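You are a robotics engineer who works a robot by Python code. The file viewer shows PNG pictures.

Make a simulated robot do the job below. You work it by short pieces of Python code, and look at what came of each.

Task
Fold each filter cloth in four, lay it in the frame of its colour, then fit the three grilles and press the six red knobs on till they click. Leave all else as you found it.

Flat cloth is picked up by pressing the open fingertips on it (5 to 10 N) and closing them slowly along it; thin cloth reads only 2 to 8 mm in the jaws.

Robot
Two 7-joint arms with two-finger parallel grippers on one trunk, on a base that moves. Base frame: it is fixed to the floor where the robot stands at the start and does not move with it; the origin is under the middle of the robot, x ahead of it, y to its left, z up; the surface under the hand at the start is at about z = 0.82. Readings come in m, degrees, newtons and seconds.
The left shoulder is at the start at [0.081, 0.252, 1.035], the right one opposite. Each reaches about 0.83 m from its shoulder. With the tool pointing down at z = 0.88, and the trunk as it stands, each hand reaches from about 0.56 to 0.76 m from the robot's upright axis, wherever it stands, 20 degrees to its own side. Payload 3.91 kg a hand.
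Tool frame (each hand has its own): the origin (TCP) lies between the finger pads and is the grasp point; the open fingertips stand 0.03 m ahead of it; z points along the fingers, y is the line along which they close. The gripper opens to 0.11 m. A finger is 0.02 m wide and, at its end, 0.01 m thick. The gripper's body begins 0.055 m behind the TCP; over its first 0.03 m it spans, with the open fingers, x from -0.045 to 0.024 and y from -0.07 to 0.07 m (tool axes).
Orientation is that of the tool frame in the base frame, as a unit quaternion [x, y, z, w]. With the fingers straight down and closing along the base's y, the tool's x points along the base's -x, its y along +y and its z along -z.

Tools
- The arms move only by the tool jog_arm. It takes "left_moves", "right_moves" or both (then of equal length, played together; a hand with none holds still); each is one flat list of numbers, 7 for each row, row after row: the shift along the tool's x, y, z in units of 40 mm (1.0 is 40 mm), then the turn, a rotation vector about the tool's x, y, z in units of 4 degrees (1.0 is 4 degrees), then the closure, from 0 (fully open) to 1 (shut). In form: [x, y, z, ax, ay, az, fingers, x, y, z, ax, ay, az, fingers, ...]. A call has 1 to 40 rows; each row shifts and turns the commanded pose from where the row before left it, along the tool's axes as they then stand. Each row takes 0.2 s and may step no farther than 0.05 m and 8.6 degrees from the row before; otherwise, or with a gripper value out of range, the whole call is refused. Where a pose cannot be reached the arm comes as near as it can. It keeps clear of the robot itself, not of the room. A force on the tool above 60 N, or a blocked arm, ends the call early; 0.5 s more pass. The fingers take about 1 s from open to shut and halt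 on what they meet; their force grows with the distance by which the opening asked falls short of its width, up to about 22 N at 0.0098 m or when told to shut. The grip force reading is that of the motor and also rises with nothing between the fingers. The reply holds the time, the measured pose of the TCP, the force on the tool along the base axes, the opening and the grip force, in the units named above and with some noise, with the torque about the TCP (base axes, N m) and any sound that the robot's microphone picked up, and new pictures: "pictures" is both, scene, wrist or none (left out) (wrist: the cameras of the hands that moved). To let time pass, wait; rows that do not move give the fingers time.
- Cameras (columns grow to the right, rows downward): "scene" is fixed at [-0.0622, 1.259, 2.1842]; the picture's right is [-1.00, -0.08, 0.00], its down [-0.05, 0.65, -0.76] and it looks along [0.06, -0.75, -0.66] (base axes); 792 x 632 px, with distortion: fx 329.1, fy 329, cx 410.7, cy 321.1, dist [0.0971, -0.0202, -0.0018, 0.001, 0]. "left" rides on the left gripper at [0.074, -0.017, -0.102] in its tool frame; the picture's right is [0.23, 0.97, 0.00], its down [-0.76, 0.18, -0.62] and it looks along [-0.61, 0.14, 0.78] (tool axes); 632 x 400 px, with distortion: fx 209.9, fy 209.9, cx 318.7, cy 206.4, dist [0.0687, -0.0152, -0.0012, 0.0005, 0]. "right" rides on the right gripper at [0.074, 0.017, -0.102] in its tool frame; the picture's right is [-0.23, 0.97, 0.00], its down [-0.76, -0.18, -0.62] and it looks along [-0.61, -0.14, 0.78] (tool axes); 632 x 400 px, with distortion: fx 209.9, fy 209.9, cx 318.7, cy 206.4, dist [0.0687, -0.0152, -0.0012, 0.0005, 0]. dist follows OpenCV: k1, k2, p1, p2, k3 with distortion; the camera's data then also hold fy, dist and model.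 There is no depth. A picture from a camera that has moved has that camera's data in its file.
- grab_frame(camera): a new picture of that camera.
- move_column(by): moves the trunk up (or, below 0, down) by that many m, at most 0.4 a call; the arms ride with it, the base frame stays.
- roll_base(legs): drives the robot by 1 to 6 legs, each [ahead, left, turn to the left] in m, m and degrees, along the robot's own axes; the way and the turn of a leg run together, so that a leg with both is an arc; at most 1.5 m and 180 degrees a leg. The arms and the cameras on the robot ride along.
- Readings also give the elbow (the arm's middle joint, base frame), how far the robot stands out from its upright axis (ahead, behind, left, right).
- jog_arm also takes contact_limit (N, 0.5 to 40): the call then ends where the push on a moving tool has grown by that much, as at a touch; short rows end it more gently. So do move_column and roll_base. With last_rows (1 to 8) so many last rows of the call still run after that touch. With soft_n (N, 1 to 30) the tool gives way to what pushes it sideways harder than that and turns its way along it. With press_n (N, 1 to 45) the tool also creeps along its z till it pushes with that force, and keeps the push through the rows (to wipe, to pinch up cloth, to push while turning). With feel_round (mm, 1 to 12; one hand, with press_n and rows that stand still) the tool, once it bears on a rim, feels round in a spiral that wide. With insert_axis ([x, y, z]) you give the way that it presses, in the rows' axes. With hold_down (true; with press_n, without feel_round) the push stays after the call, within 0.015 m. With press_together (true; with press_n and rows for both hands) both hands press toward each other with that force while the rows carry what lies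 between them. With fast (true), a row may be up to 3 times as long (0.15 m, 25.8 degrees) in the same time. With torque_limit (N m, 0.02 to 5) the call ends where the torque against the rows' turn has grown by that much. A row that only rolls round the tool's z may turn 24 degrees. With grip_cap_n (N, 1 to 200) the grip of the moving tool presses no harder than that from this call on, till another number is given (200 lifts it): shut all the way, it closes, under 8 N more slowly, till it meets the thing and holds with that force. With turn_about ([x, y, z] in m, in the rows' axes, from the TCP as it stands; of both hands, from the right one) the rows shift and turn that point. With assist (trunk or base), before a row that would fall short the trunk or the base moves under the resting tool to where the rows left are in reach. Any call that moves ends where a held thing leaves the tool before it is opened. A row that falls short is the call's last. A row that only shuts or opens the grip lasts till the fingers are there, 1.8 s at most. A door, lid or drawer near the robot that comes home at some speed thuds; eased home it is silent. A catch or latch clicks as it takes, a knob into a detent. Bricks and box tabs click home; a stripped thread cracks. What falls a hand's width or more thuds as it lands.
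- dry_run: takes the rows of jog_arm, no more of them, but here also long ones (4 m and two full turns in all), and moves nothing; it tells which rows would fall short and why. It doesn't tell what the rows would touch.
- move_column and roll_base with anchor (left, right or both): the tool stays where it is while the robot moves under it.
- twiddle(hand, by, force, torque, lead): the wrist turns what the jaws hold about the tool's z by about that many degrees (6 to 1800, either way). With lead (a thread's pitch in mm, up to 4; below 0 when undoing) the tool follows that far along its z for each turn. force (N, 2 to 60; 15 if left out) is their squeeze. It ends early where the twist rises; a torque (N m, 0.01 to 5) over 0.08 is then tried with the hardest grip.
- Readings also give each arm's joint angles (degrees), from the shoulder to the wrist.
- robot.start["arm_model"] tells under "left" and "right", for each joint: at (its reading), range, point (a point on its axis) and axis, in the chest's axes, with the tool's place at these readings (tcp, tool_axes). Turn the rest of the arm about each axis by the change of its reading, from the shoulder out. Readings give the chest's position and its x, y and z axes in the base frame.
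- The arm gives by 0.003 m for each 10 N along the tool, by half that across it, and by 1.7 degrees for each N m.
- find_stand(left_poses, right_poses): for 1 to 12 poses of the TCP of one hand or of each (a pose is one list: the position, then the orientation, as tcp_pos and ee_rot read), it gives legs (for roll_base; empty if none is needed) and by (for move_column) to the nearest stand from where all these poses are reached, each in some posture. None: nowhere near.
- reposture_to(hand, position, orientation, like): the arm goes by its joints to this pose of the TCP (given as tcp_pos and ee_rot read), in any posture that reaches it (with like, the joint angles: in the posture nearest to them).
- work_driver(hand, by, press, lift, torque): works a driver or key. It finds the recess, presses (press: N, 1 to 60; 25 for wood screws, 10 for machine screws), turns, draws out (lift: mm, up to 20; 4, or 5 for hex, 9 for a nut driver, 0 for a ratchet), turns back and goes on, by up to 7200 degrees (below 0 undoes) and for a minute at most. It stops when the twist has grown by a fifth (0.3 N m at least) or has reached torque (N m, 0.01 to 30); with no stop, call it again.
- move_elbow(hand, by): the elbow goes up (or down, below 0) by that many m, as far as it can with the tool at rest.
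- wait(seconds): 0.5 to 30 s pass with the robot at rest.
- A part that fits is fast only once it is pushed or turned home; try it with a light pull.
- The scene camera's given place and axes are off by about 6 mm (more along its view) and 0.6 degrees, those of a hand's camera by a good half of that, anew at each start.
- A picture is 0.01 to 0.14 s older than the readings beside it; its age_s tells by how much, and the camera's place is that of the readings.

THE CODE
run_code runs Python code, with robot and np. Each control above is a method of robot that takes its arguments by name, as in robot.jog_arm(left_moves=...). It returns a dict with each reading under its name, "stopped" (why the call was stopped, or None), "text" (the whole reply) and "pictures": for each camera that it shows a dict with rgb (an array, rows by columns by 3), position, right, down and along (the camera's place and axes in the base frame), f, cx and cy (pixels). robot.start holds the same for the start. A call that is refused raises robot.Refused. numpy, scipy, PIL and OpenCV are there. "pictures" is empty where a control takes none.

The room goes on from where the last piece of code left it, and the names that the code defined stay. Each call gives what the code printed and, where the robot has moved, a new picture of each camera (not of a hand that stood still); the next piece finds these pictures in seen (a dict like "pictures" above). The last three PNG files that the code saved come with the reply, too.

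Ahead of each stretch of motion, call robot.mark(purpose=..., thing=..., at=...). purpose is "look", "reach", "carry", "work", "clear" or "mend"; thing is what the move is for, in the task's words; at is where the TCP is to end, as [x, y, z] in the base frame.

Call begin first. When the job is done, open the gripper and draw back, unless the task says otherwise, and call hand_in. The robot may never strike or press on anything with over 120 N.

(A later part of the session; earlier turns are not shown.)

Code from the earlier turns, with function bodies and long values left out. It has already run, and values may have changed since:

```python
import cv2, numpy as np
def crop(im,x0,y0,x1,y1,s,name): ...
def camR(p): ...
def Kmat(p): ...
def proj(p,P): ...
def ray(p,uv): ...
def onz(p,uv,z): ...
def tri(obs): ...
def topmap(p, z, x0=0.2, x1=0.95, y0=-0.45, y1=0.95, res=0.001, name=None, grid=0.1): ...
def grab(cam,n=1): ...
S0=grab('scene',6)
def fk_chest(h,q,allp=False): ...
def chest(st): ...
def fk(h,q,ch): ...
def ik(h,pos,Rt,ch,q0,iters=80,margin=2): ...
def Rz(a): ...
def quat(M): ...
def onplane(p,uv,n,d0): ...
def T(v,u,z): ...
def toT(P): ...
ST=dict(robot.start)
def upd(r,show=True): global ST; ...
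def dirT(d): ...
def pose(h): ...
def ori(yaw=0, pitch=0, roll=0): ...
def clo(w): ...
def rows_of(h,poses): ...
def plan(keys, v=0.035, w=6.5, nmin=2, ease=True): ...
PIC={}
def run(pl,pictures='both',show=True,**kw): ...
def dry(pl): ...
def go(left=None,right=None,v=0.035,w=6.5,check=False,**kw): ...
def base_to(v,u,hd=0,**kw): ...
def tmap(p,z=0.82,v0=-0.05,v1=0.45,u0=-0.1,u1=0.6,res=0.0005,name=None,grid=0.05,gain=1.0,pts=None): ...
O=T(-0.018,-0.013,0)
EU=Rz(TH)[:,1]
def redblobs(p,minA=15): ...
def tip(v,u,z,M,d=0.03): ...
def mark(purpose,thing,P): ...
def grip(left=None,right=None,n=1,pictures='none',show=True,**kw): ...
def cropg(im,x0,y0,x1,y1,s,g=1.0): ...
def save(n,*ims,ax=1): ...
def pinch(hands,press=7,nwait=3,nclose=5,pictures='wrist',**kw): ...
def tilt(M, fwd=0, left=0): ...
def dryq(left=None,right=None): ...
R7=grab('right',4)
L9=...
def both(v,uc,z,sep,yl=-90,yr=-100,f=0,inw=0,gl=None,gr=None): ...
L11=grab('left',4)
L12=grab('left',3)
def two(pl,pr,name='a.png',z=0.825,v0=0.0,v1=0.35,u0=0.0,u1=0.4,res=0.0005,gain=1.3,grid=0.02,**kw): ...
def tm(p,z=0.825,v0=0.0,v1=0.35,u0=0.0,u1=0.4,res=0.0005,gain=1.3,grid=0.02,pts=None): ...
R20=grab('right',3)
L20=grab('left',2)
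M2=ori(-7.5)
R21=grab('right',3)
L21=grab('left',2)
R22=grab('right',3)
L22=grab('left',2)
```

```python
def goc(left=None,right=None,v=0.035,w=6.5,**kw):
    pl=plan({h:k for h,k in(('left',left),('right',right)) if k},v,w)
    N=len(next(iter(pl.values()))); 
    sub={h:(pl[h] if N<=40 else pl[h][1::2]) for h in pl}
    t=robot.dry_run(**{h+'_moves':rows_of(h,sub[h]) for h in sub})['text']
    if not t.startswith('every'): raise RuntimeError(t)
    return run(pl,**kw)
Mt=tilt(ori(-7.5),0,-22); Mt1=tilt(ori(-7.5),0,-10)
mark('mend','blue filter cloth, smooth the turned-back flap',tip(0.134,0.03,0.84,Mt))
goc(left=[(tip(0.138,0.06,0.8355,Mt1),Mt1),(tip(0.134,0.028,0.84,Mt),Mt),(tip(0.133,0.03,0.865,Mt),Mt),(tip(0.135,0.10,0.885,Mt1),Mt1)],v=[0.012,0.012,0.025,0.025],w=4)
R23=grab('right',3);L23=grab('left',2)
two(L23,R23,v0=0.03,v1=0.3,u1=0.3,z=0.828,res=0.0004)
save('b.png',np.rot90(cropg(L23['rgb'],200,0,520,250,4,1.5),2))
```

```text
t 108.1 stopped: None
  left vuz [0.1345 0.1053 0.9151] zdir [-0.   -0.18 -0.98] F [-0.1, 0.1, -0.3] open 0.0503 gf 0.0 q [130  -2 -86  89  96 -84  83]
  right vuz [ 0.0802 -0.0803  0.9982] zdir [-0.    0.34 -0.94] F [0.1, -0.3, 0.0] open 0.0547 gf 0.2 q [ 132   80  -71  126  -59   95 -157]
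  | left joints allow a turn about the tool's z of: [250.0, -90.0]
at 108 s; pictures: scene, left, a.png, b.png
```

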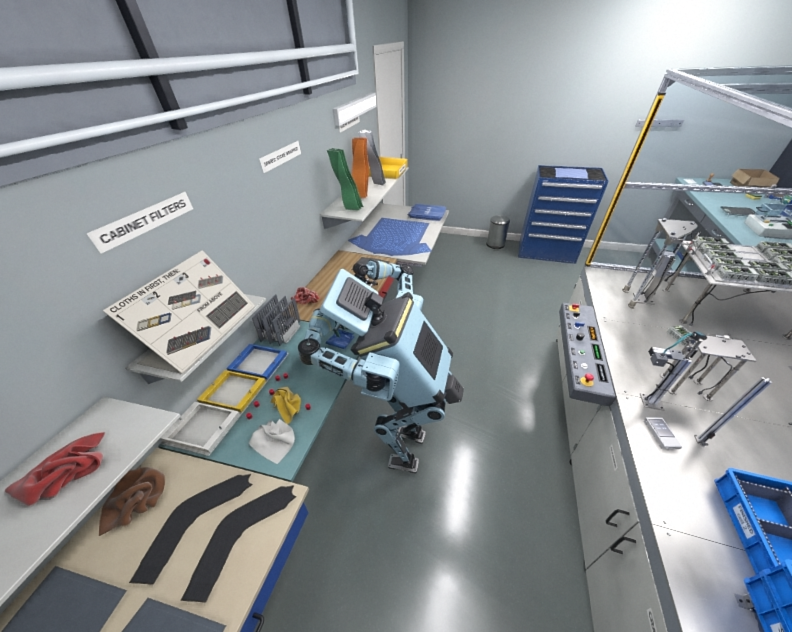

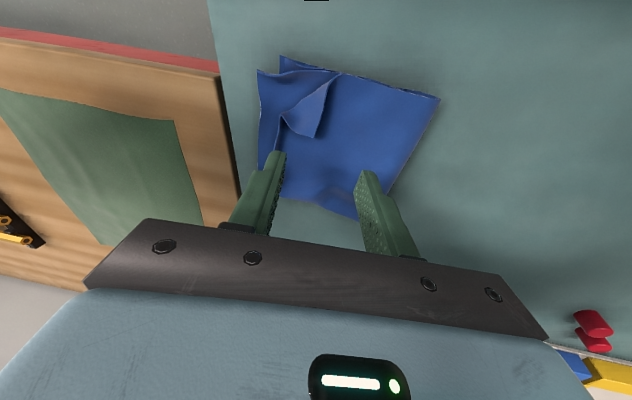

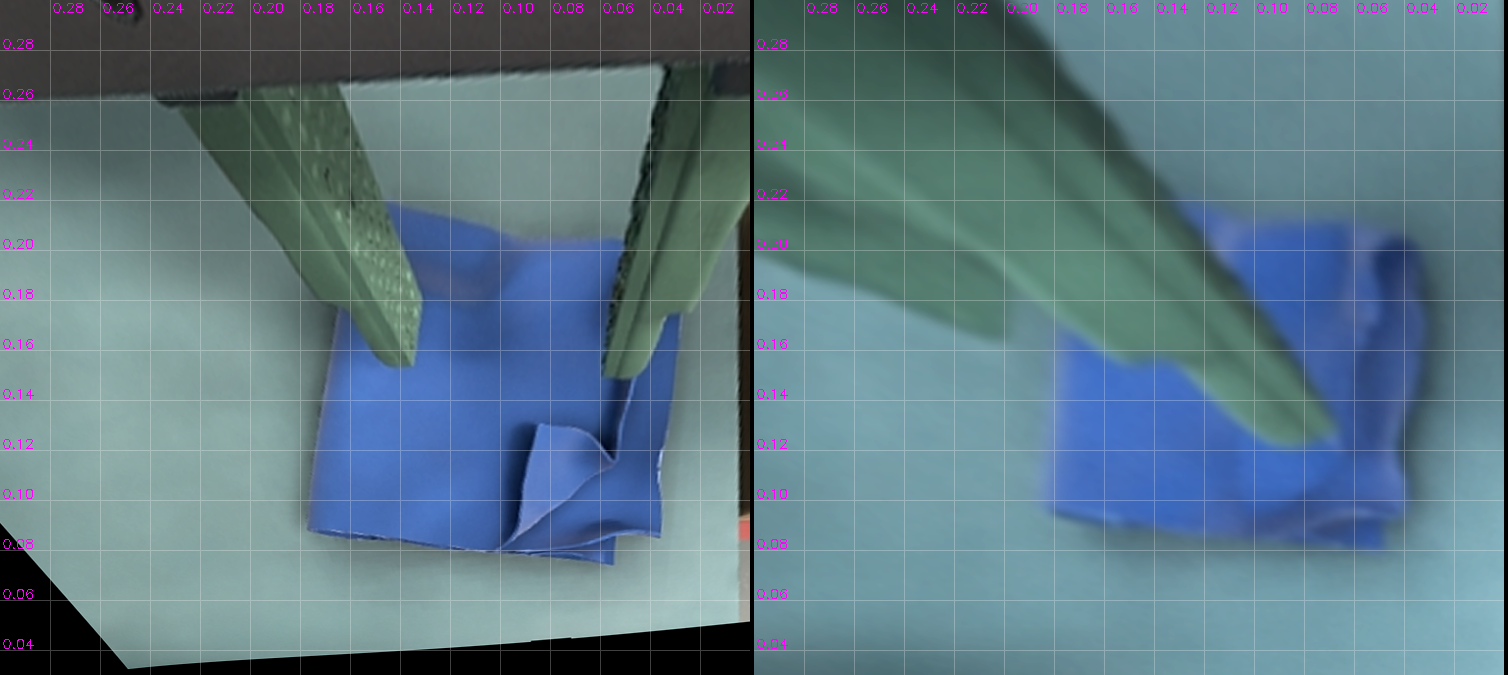

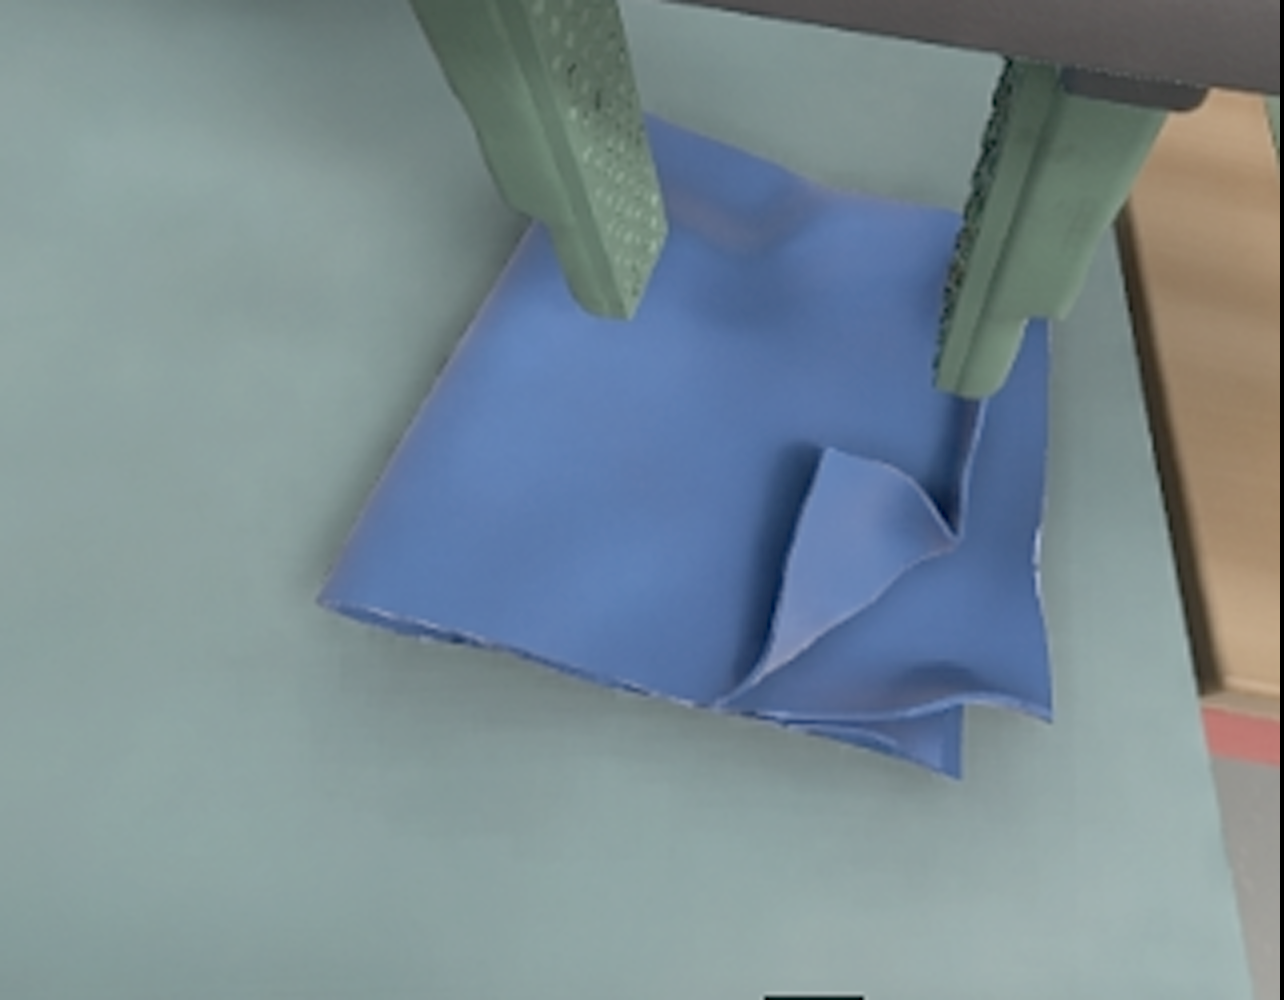

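```python
save('a.png',cropg(L11['rgb'],330,0,632,350,3,1.2),cropg(L12['rgb'],340,0,632,400,2.5,1.2))
save('b.png',cropg(L9['rgb'],390,100,632,310,5,1.2))
save('c.png',cropg(R7['rgb'],0,60,420,290,3.5,1.2))
```

```text
at 108 s; pictures: a.png, b.png, c.png
```

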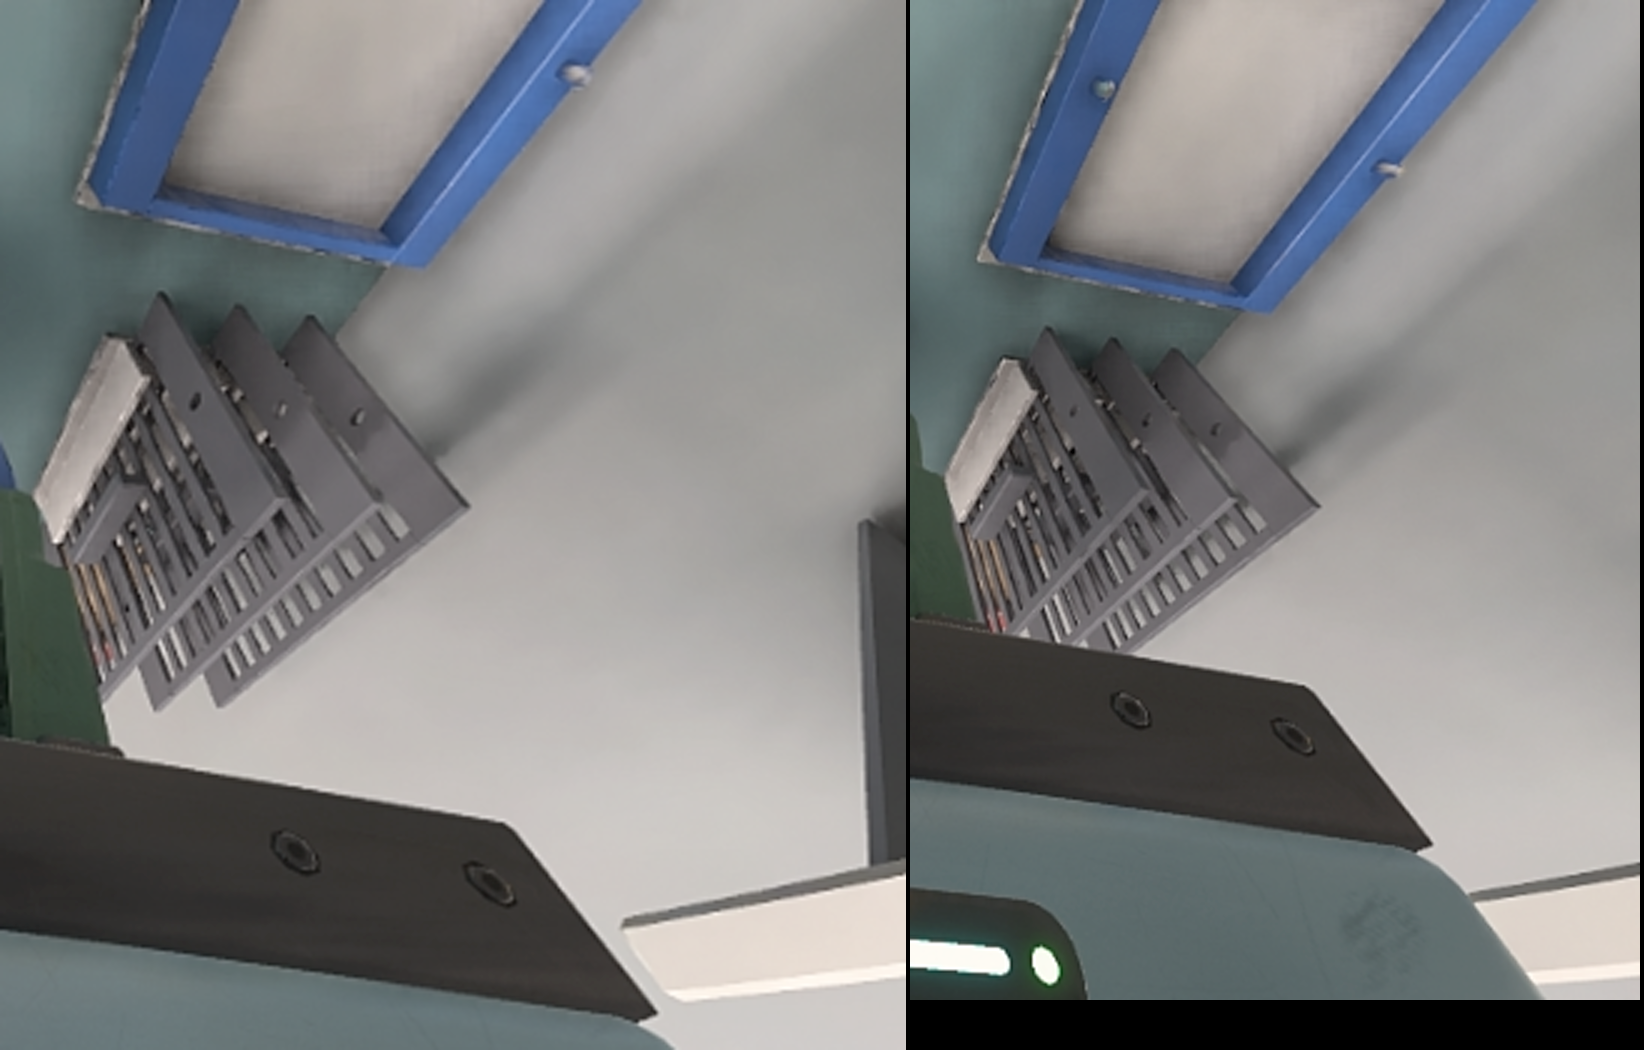

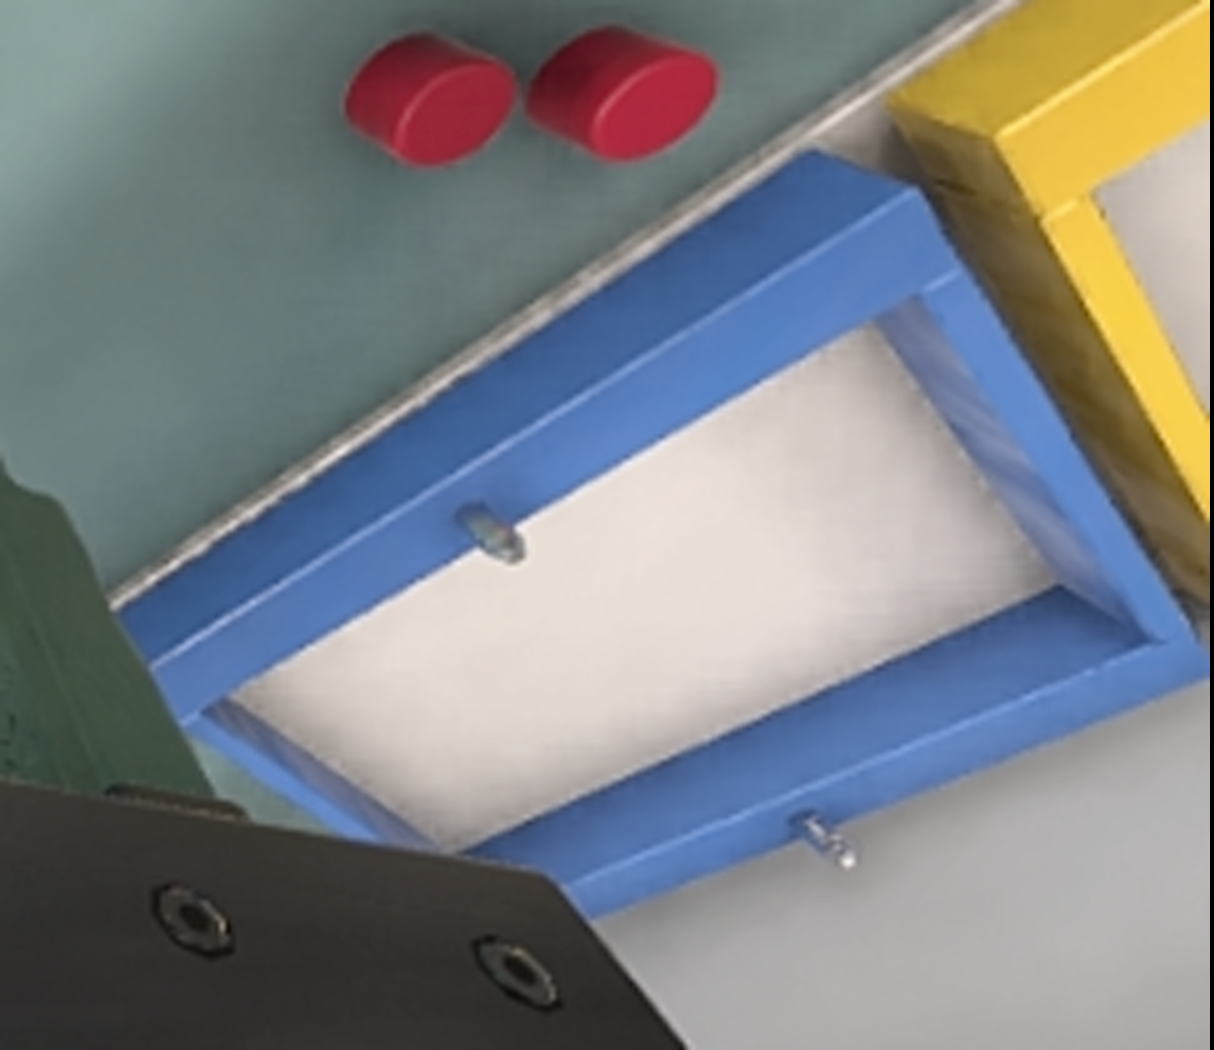

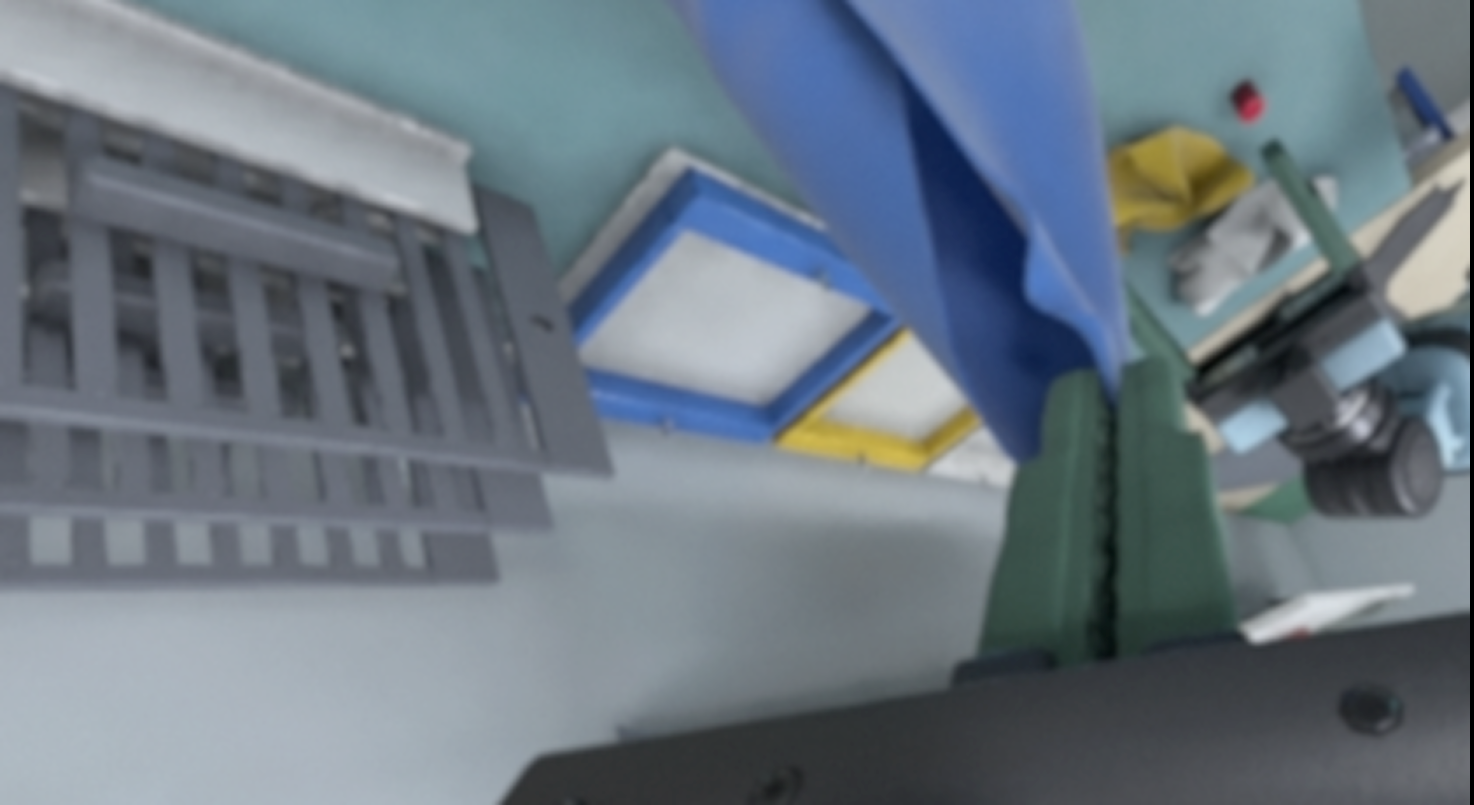

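```python
def T3(name,obs):
    X,e=tri(obs); print(name,toT(X),[list(x) for x in e]); return X
print('camL11',toT(L11['position']))
T3('shelf top front right',[(L11,[556.7,333]),(S0,[266,298])])
T3('shelf bottom front right',[(L11,[538,308]),(S0,[266,301])])
T3('near pin tip',[(L9,[493,210]),(L12,[417.8,35.8])])
T3('far pin tip',[(L9,[559.6,271.6]),(L12,[535.2,68]),(L11,[330+585/3,76/3])])
T3('far pin base',[(L9,[551.6,264.4]),(L12,[528.8,67.6]),(L11,[330+566/3,74/3])])
T3('near right inner top',[(L9,[429.6,242.4]),(L12,[392,103.2]),(L11,[330+155/3,197/3])])
for z in (0.85,0.855):
    print(z,toT(onz(L9,[[573.6,159.2],[621,228.2],[429.6,242.4],[484,203],[551.6,264.4]],z)),toT(onz(L12,[[476,118.4],[392,103.2]],z)))
print('wall foot',toT(onz(L11,[[330+385/3,268/3],[330+338/3,333/3]],0.8235)))
```

```text
camL11 [0.2038 0.4124 1.2068]
shelf top front right [0.3877 0.3074 1.2195] [[np.float64(17.3), np.float64(-9.4)], [np.float64(1.8), np.float64(-1.3)]]
shelf bottom front right [0.3892 0.309  1.2046] [[np.float64(19.7), np.float64(-12.0)], [np.float64(2.3), np.float64(-1.7)]]
near pin tip [0.3871 0.3865 0.8812] [[np.float64(-0.8), np.float64(0.6)], [np.float64(0.4), np.float64(-1.0)]]
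far pin tip [0.5832 0.3866 0.8801] [[np.float64(-0.4), np.float64(0.2)], [np.float64(-0.1), np.float64(-0.6)], [np.float64(0.3), np.float64(0.3)]]
far pin base [0.5894 0.3847 0.8645] [[np.float64(-1.3), np.float64(0.7)], [np.float64(0.3), np.float64(-1.1)], [np.float64(0.7), np.float64(-0.4)]]
near right inner top [0.4064 0.3001 0.8606] [[np.float64(-0.2), np.float64(0.2)], [np.float64(0.2), np.float64(-1.0)], [np.float64(-0.1), np.float64(0.8)]]
0.85 [[0.4211 0.4753 0.85  ]
 [0.5984 0.4765 0.85  ]
 [0.4201 0.2961 0.85  ]
 [0.4071 0.3859 0.85  ]
 [0.6201 0.3864 0.85  ]] [[0.5869 0.2974 0.85  ]
 [0.4126 0.2952 0.85  ]]
0.855 [[0.4147 0.4734 0.855 ]
 [0.588  0.4746 0.855 ]
 [0.4136 0.2982 0.855 ]
 [0.4009 0.386  0.855 ]
 [0.6093 0.3865 0.855 ]] [[0.5818 0.2989 0.855 ]
 [0.4099 0.2968 0.855 ]]
wall foot [[0.6152 0.276  0.8235]
 [0.6179 0.2304 0.8235]]
at 108 s; pictures: none, as the robot has not moved
```

```python
M3=ori(-8)
def lay_keys(uc,yaw,vfar=0.565,vend=0.462):
    f=lambda a: tilt(ori(yaw),a,0)
    return [(tip(0.42,uc,1.0,f(50)),f(50)),(tip(0.53,uc,0.99,f(60)),f(60)),(tip(vfar-0.012,uc,0.945,f(58)),f(58)),(tip(0.51,uc,0.89,f(45)),f(45)),(tip(vend,uc,0.845,f(28)),f(28))]
k=[(tip(0.15,0.15,0.83,M3),M3),(tip(0.15,0.13,0.95,ori(20)),ori(20)),(tip(0.28,0.27,1.0,tilt(ori(70),25)),tilt(ori(70),25))]+lay_keys(0.385,90)
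pl=plan({'left':k},0.048,8,ease=False); print(len(pl['left']))
print(robot.dry_run(left_moves=rows_of('left',pl['left']))['text'])
ch=chest(ST); q=ST['left_joint angles']
for p,M,g in pl['left'][::2]:
    q,e=ik('left',p,M,ch,q); pts=fk_chest('left',q,True)[2]; w=ch[0]+pts@ch[1].T
    print(toT(p),q.round(),round(e,4),'elb',toT(w[3]),'wr',toT(w[5]))
```

```text
32
every row is in reach
[0.1443 0.1339 0.8782] [128.  -0. -90.  90.  95. -85.  81.] 0.0 elb [0.1105 0.4583 1.0635] wr [0.1444 0.1515 1.0674]
[0.15   0.1482 0.8694] [129.  -1. -92.  89.  95. -88.  85.] 0.0 elb [0.1099 0.4543 1.0665] wr [0.15   0.1482 1.0595]
[0.15   0.1372 0.9305] [135.  -3. -88.  85. 101. -93.  96.] 0.0001 elb [0.1039 0.4418 1.0997] wr [0.1499 0.1373 1.1206]
[0.15   0.13   0.9802] [139.  -5. -85.  80. 105. -97. 105.] 0.0 elb [0.0956 0.431  1.1275] wr [0.1498 0.1301 1.1702]
[0.1577 0.14   0.9964] [142.  -2. -85.  84. 103. -94. 116.] 0.0 elb [0.0933 0.448  1.1423] wr [0.1409 0.146  1.1856]
[0.178  0.1656 1.0098] [144.   3. -85.  88. 100. -92. 125.] 0.0 elb [0.0911 0.4756 1.1535] wr [0.1439 0.1745 1.1965]
[0.2066 0.2008 1.0197] [145.   8. -87.  90.  96. -91. 132.] 0.0 elb [0.0875 0.5076 1.1602] wr [0.1553 0.2094 1.2024]
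[0.2397 0.2396 1.0256] [146.  14. -89.  92.  92. -89. 139.] 0.0 elb [0.0827 0.5374 1.1623] wr [0.1719 0.2447 1.203 ]
[0.2734 0.2767 1.0271] [146.  18. -91.  93.  86. -87. 145.] 0.0 elb [0.0778 0.5634 1.1601] wr [0.1883 0.2775 1.197 ]
[0.3141 0.328  1.0254] [145.  26. -93.  96.  77. -80. 149.] 0.0 elb [0.0675 0.6068 1.1478] wr [0.2035 0.3315 1.1799]
[0.364  0.3748 1.0219] [143.  31. -95.  94.  66. -73. 152.] 0.0001 elb [0.0609 0.6336 1.1303] wr [0.2305 0.3771 1.1571]
[0.4238 0.385  1.0173] [139.  28. -96.  85.  57. -64. 155.] 0.0 elb [0.073  0.6193 1.1137] wr [0.2729 0.3849 1.1328]
[0.496  0.385  1.0077] [135.  21. -97.  67.  52. -53. 151.] 0.0 elb [0.0932 0.5785 1.0931] wr [0.3333 0.3849 1.1057]
[0.5268 0.385  0.9553] [129.  15. -98.  54.  54. -47. 146.] 0.0002 elb [0.105  0.5467 1.0643] wr [0.3678 0.3849 1.0594]
[0.4894 0.385  0.9119] [128.  18. -97.  60.  62. -55. 143.] 0.0001 elb [0.102  0.5622 1.058 ] wr [0.3544 0.3849 1.0457]
[0.4606 0.385  0.882 ] [127.  18. -97.  60.  72. -62. 137.] 0.0001 elb [0.1024 0.5619 1.053 ] wr [0.355  0.3849 1.0401]
at 108 s; pictures: scene
```

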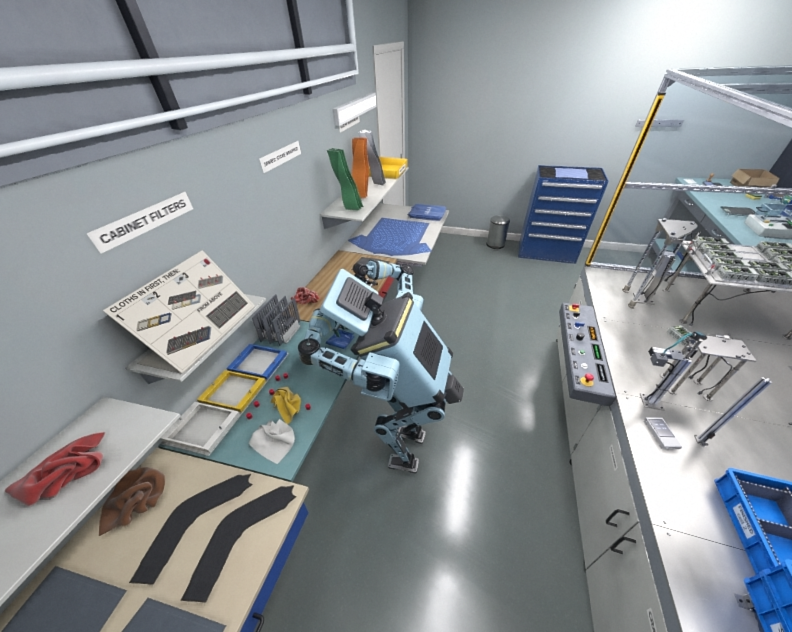

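```python
mark('reach','folded blue filter cloth',tip(0.152,0.148,0.83,M3))
goc(left=[(tip(0.148,0.142,0.86,M3),M3,clo(0.043)),(tip(0.151,0.1475,0.834,M3),M3,clo(0.043))],v=0.02,pictures='wrist')
a=np.rot90(cropg(PIC['left']['rgb'],180,40,420,250,3,1.7),2)
pinch(['left'],press=7,nwait=3,nclose=6)
save('a.png',a,np.rot90(cropg(PIC['left']['rgb'],180,40,420,250,3,1.7),2))
```

```text
t 109.8 stopped: None
  left vuz [0.151  0.1477 0.8636] zdir [-0. -0. -1.] F [0.3, 0.2, -0.4] open 0.0439 gf 0.0 q [129  -1 -92  88  95 -88  80]
  right vuz [ 0.0802 -0.0804  0.998 ] zdir [-0.    0.34 -0.94] F [-0.2, -0.1, 0.3] open 0.0547 gf 0.1 q [ 132   80  -71  126  -59   95 -157]
  | left joints allow a turn about the tool's z of: [250.0, -90.0]
t 112.9 stopped: None
  left vuz [0.151  0.1471 0.8566] zdir [ 0.  0. -1.] F [0.2, -0.6, 6.7] open 0.0041 gf 16.5 q [128  -1 -93  88  94 -87  80]
  right vuz [ 0.0799 -0.0803  0.9981] zdir [-0.    0.34 -0.94] F [-0.3, -0.1, 0.4] open 0.0547 gf 0.1 q [ 132   80  -71  126  -59   95 -157]
  | left joints allow a turn about the tool's z of: [250.0, -90.0]
at 113 s; pictures: scene, left, a.png
```

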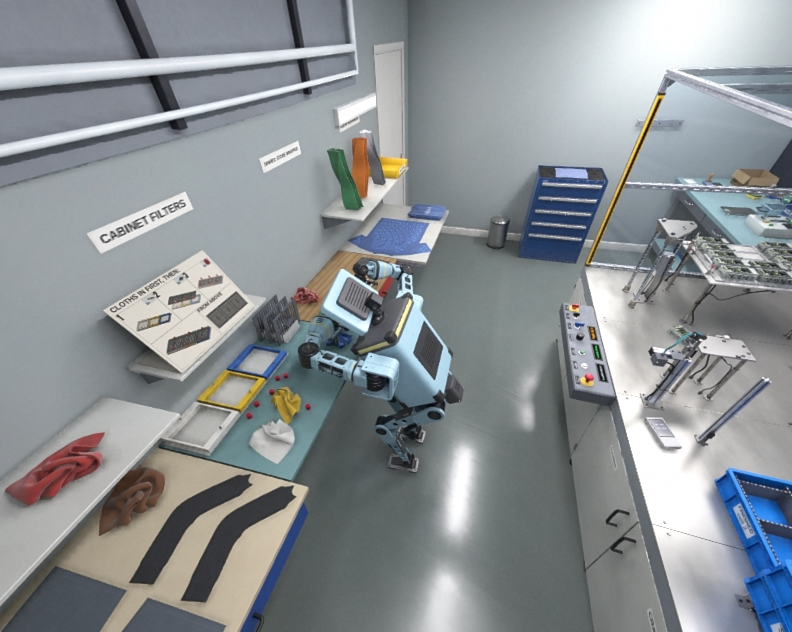

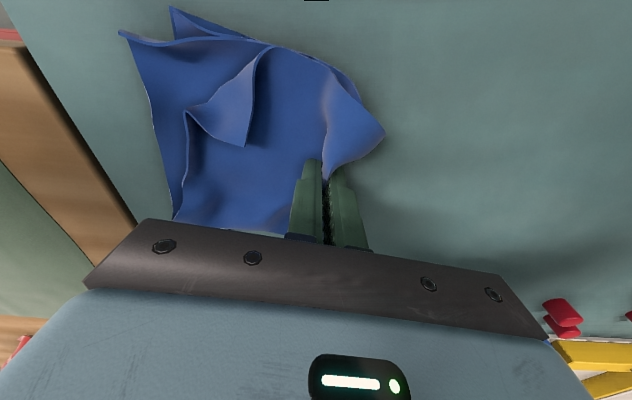

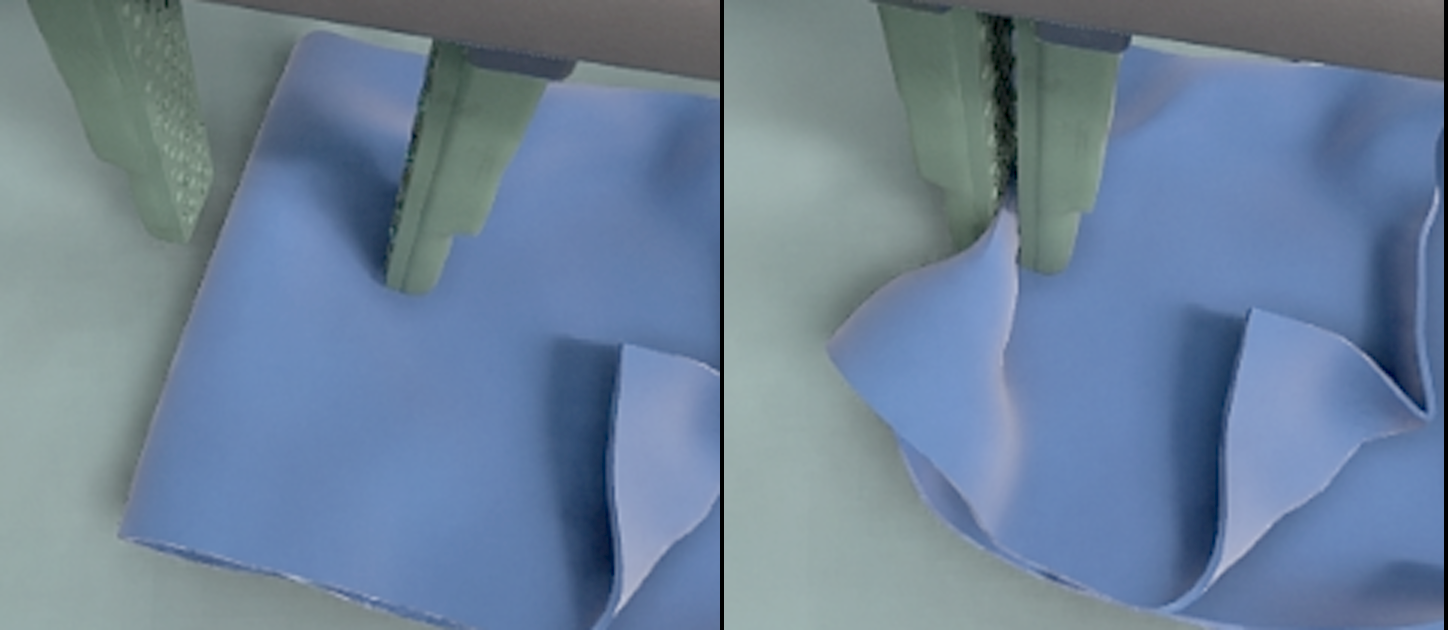

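```python
mark('carry','folded blue filter cloth',tip(0.462,0.385,0.845,tilt(ori(90),28)))
m1=tilt(ori(60),12)
goc(left=[(tip(0.15,0.138,0.87,M3),M3),(tip(0.152,0.125,0.955,ori(5)),ori(5)),(tip(0.23,0.22,0.99,m1),m1)],v=[0.02,0.025,0.03])
L24=grab('left',3);R24=grab('right',3);S24=grab('scene',3)
save('a.png',np.rot90(cropg(L24['rgb'],200,0,440,250,4,1.5),2))
save('b.png',np.rot90(cropg(R24['rgb'],380,100,600,260,5,1.5),2),cropg(S24['rgb'],280,300,370,390,8))
```

```text
t 116.5 stopped: None
  left vuz [0.2251 0.2212 1.0147] zdir [ 0.21 -0.   -0.98] F [0.4, 0.1, -0.5] open 0.0037 gf 16.0 q [145   9 -88  86  99 -94 136]
  right vuz [ 0.0802 -0.0802  0.9981] zdir [-0.    0.34 -0.94] F [-0.2, 0.2, 0.2] open 0.0547 gf 0.0 q [ 132   80  -71  126  -59   96 -157]
  | left joints allow a turn about the tool's z of: [300.0, -40.0]
at 117 s; pictures: scene, left, a.png, b.png
```

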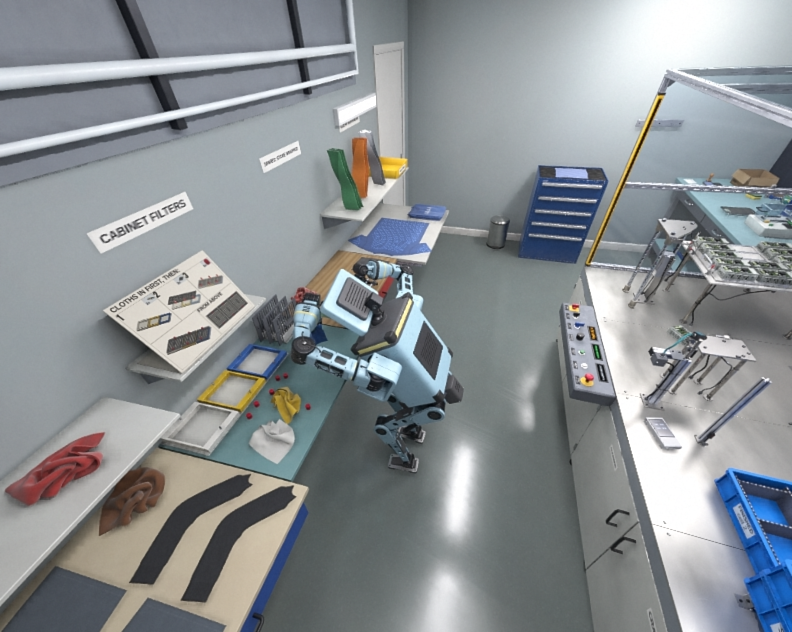

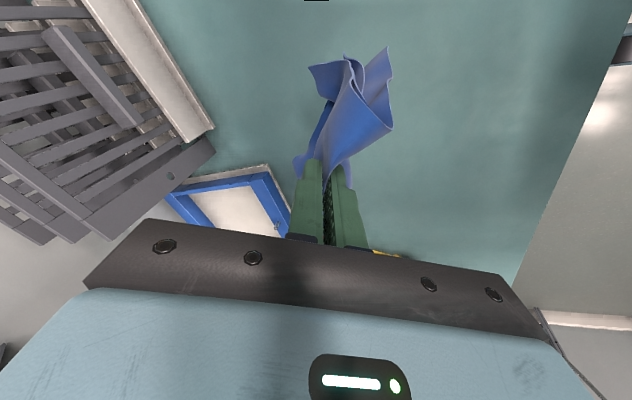

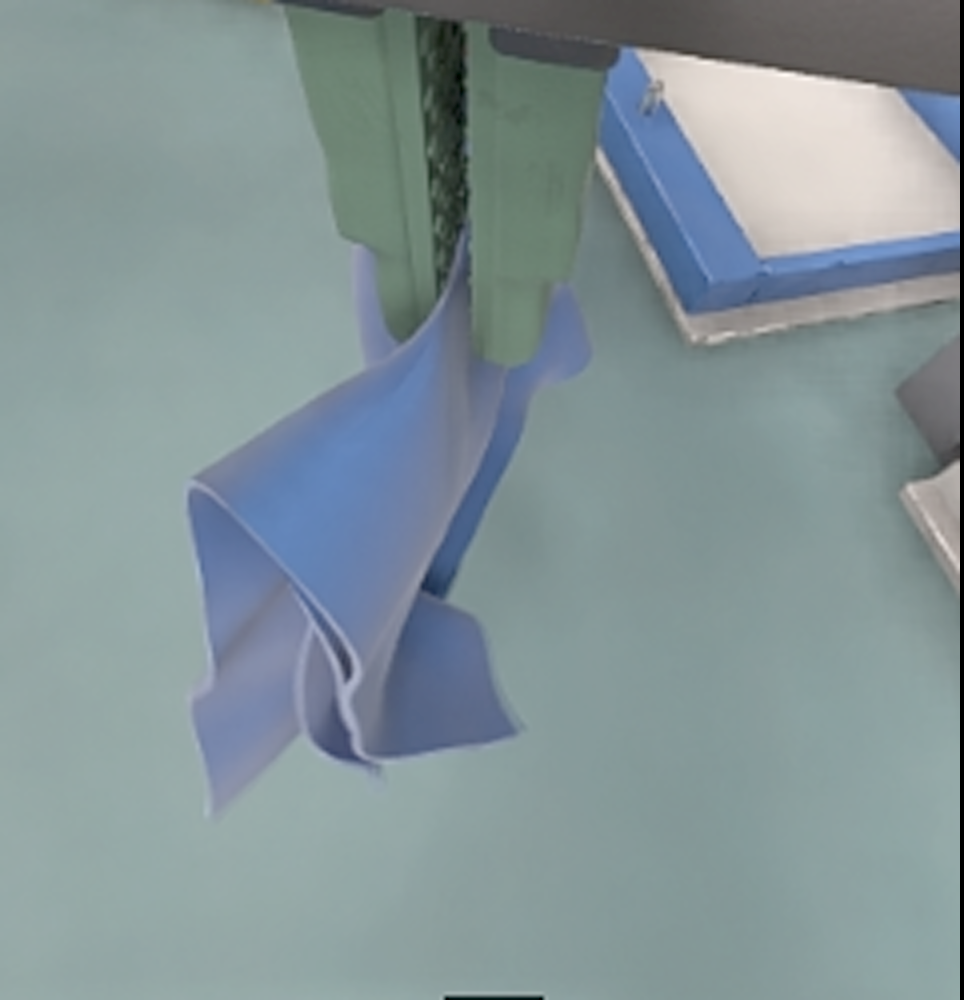

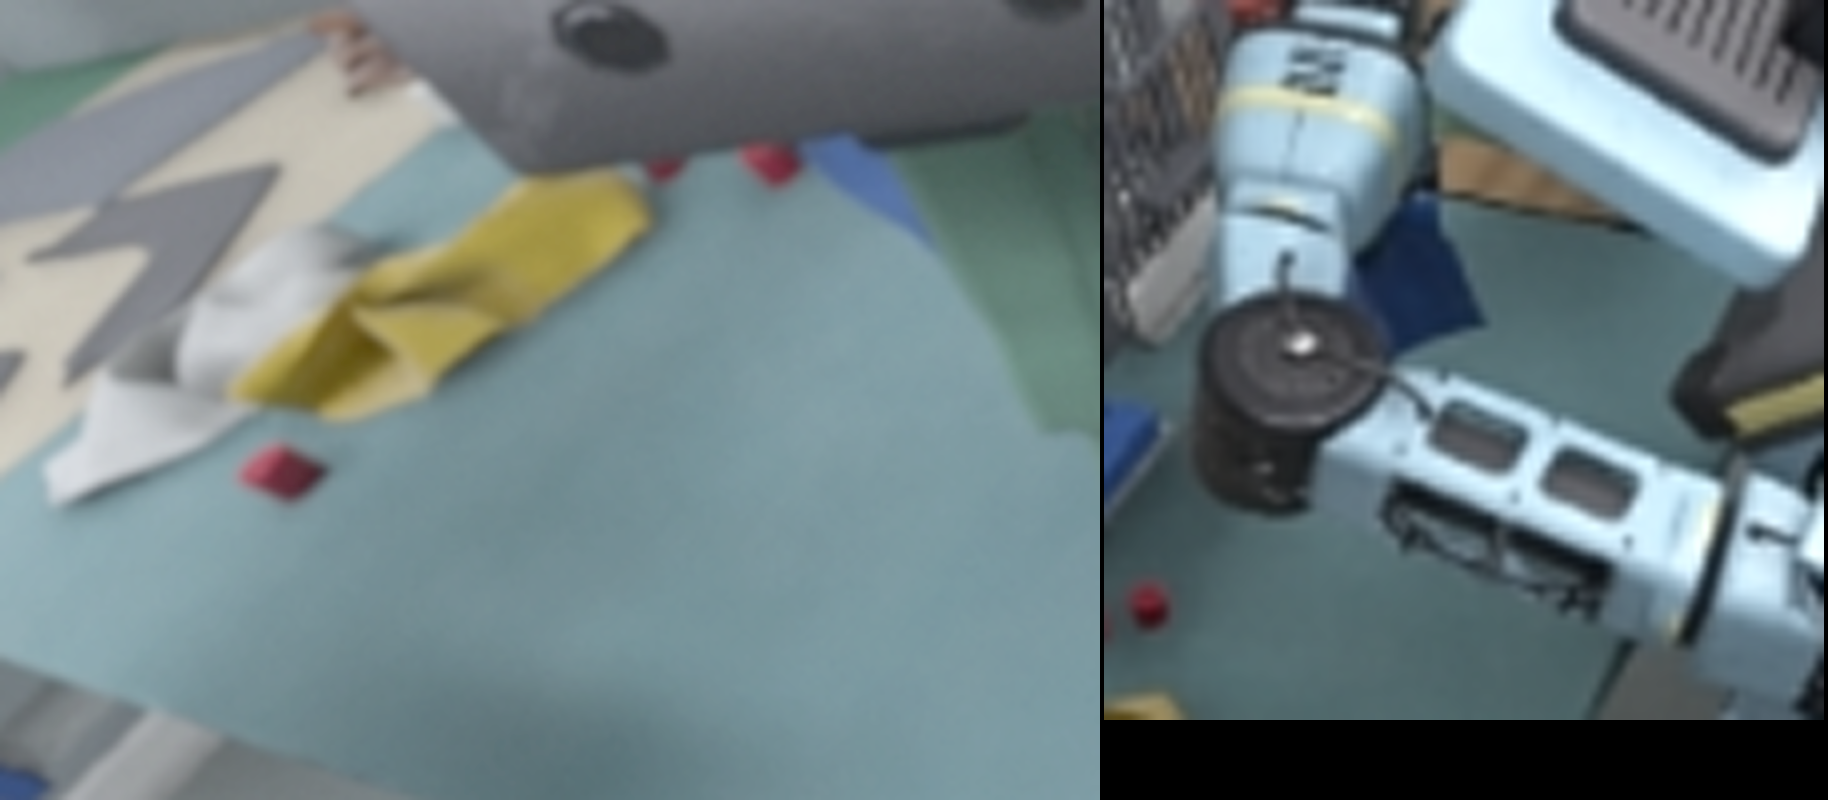

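```python
f=lambda a: tilt(ori(90),a,0)
goc(left=[(tip(0.33,0.33,1.01,tilt(ori(82),35)),tilt(ori(82),35)),(tip(0.44,0.385,1.01,f(52)),f(52)),(tip(0.53,0.385,0.99,f(58)),f(58))],v=0.03)
L25=grab('left',3);S25=grab('scene',3)
save('a.png',np.rot90(cropg(L25['rgb'],160,0,480,250,4,1.3),2))
save('b.png',cropg(S25['rgb'],210,310,330,410,8))
```

```text
t 120.7 stopped: None
  left vuz [0.504  0.3858 1.0059] zdir [ 0.85  0.   -0.53] F [0.4, 0.2, -0.3] open 0.0037 gf 15.8 q [134  19 -96  63  54 -53 148]
  right vuz [ 0.0802 -0.0803  0.998 ] zdir [-0.    0.34 -0.94] F [-0.3, 0.0, 0.4] open 0.0547 gf 0.0 q [ 132   80  -71  126  -59   95 -157]
  | left joints allow a turn about the tool's z of: [330.0, -80.0]
at 121 s; pictures: scene, left, a.png, b.png
```

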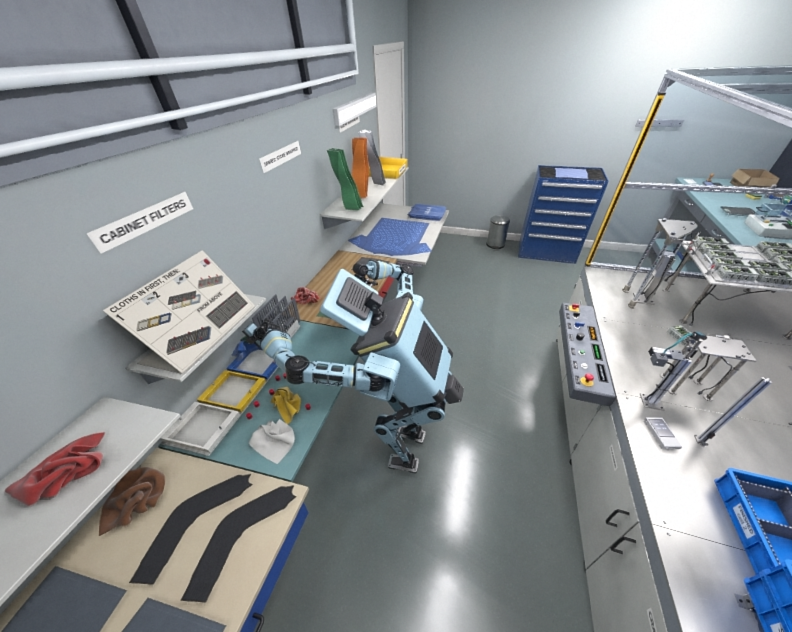

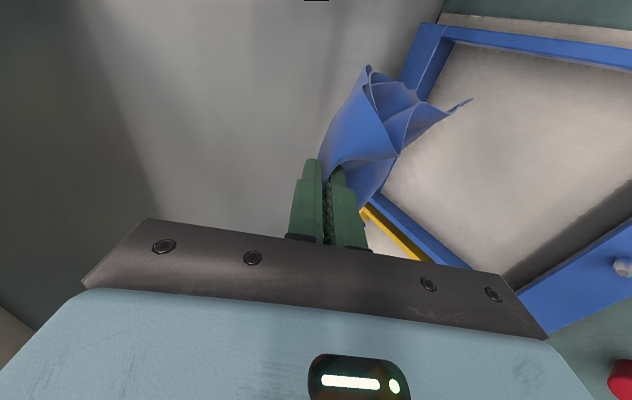

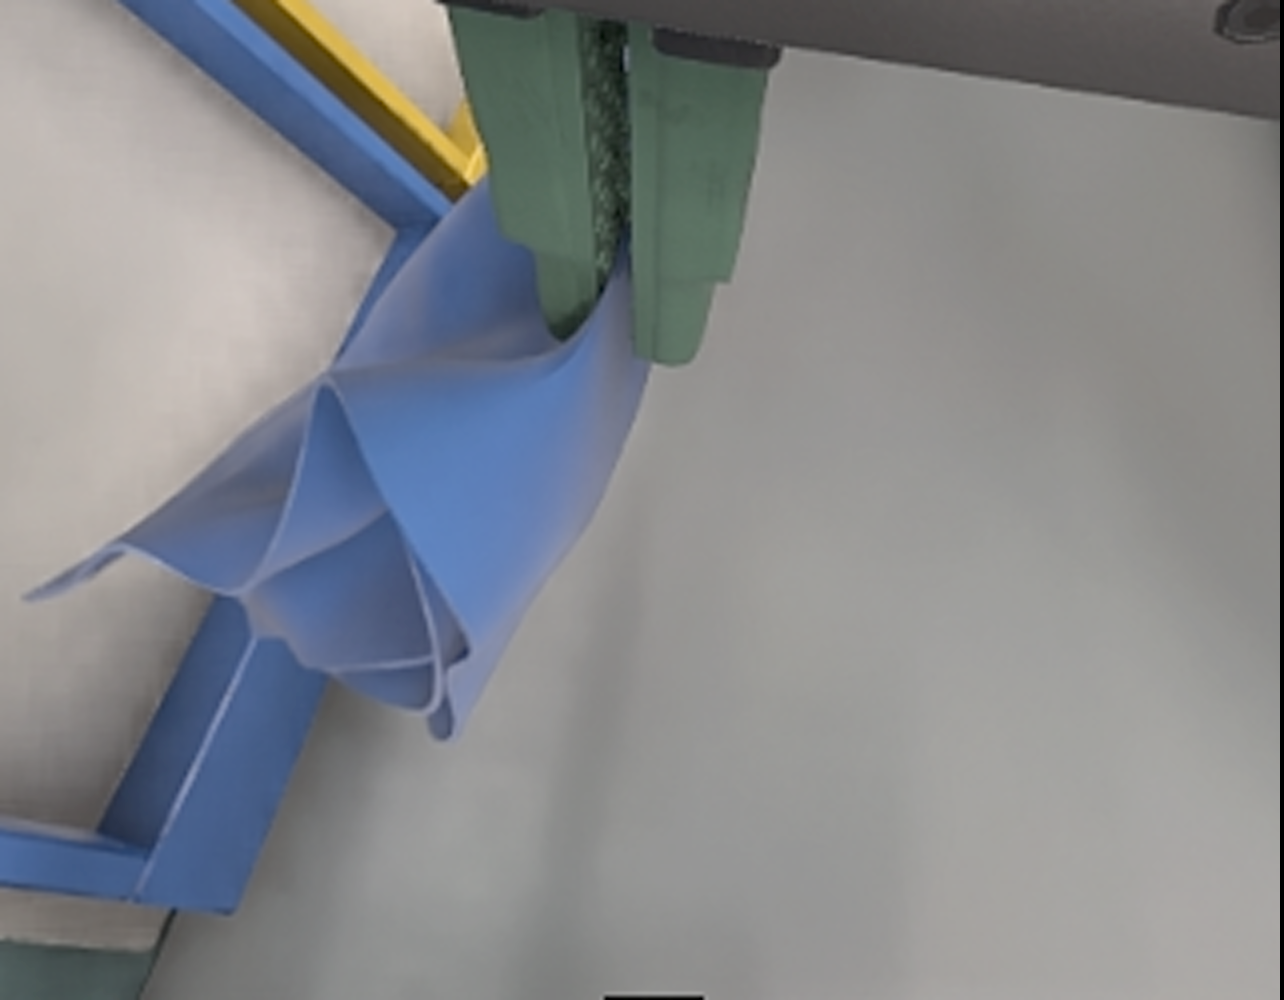

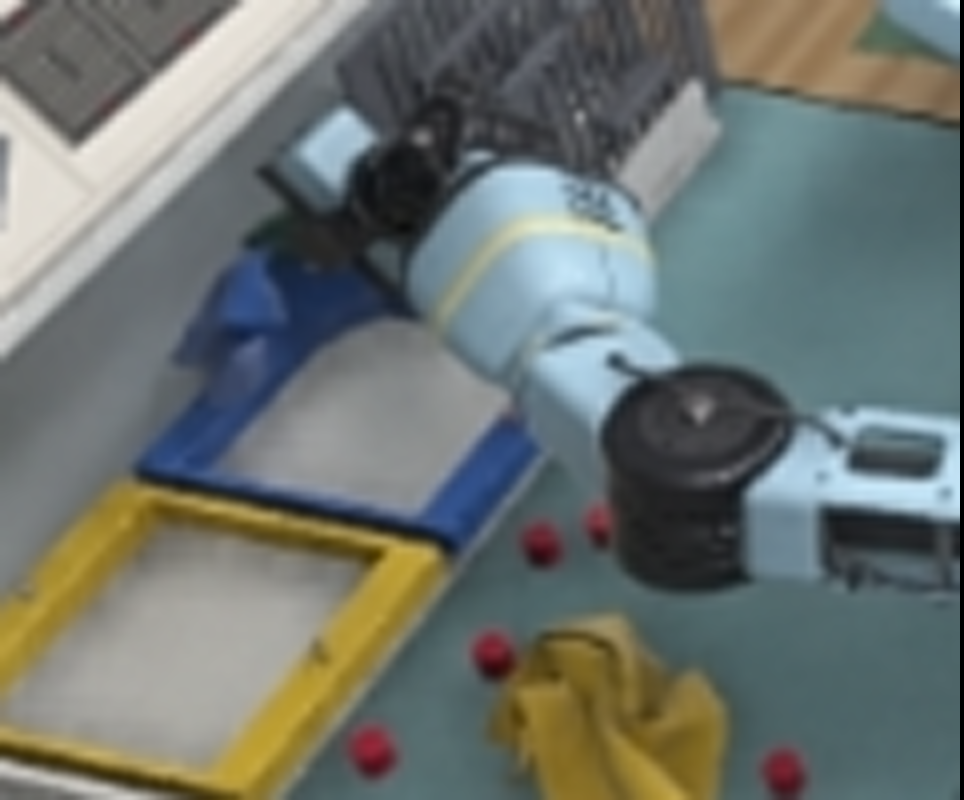

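```python
print('cam',toT(L25['position']))
for nm,uv in (('bottom leaf corner',[473.5,100]),('top leaves',[369,65]),('spine corner',[398,156]),('leaf2',[420,102])):
    print(nm,[toT(onplane(L25,[uv],EU,O@EU+u))[0] for u in (0.33,0.345,0.36)])
print('frame corners',toT(onz(L25,[[480-150/4,250-850/4]],0.861)),toT(onz(L25,[[480-100/4,250-832/4],[480-395/4,250-232/4]],0.83)))
```

```text
cam [0.4272 0.3111 1.0728]
bottom leaf corner [array([0.5424, 0.33  , 0.8086]), array([0.634 , 0.345 , 0.5987]), array([0.7255, 0.36  , 0.3889])]
top leaves [array([0.6798, 0.33  , 0.8292]), array([0.8804, 0.345 , 0.6358]), array([1.081 , 0.36  , 0.4424])]
spine corner [array([0.4565, 0.33  , 1.025 ]), array([0.4798, 0.345 , 0.9871]), array([0.5031, 0.36  , 0.9492])]
leaf2 [array([0.5137, 0.33  , 0.938 ]), array([0.5824, 0.345 , 0.8309]), array([0.6511, 0.36  , 0.7238])]
frame corners [[0.5719 0.2938 0.861 ]] [[0.5784 0.2927 0.83  ]
 [0.5737 0.4632 0.83  ]]
at 121 s; pictures: none, as the robot has not moved
```

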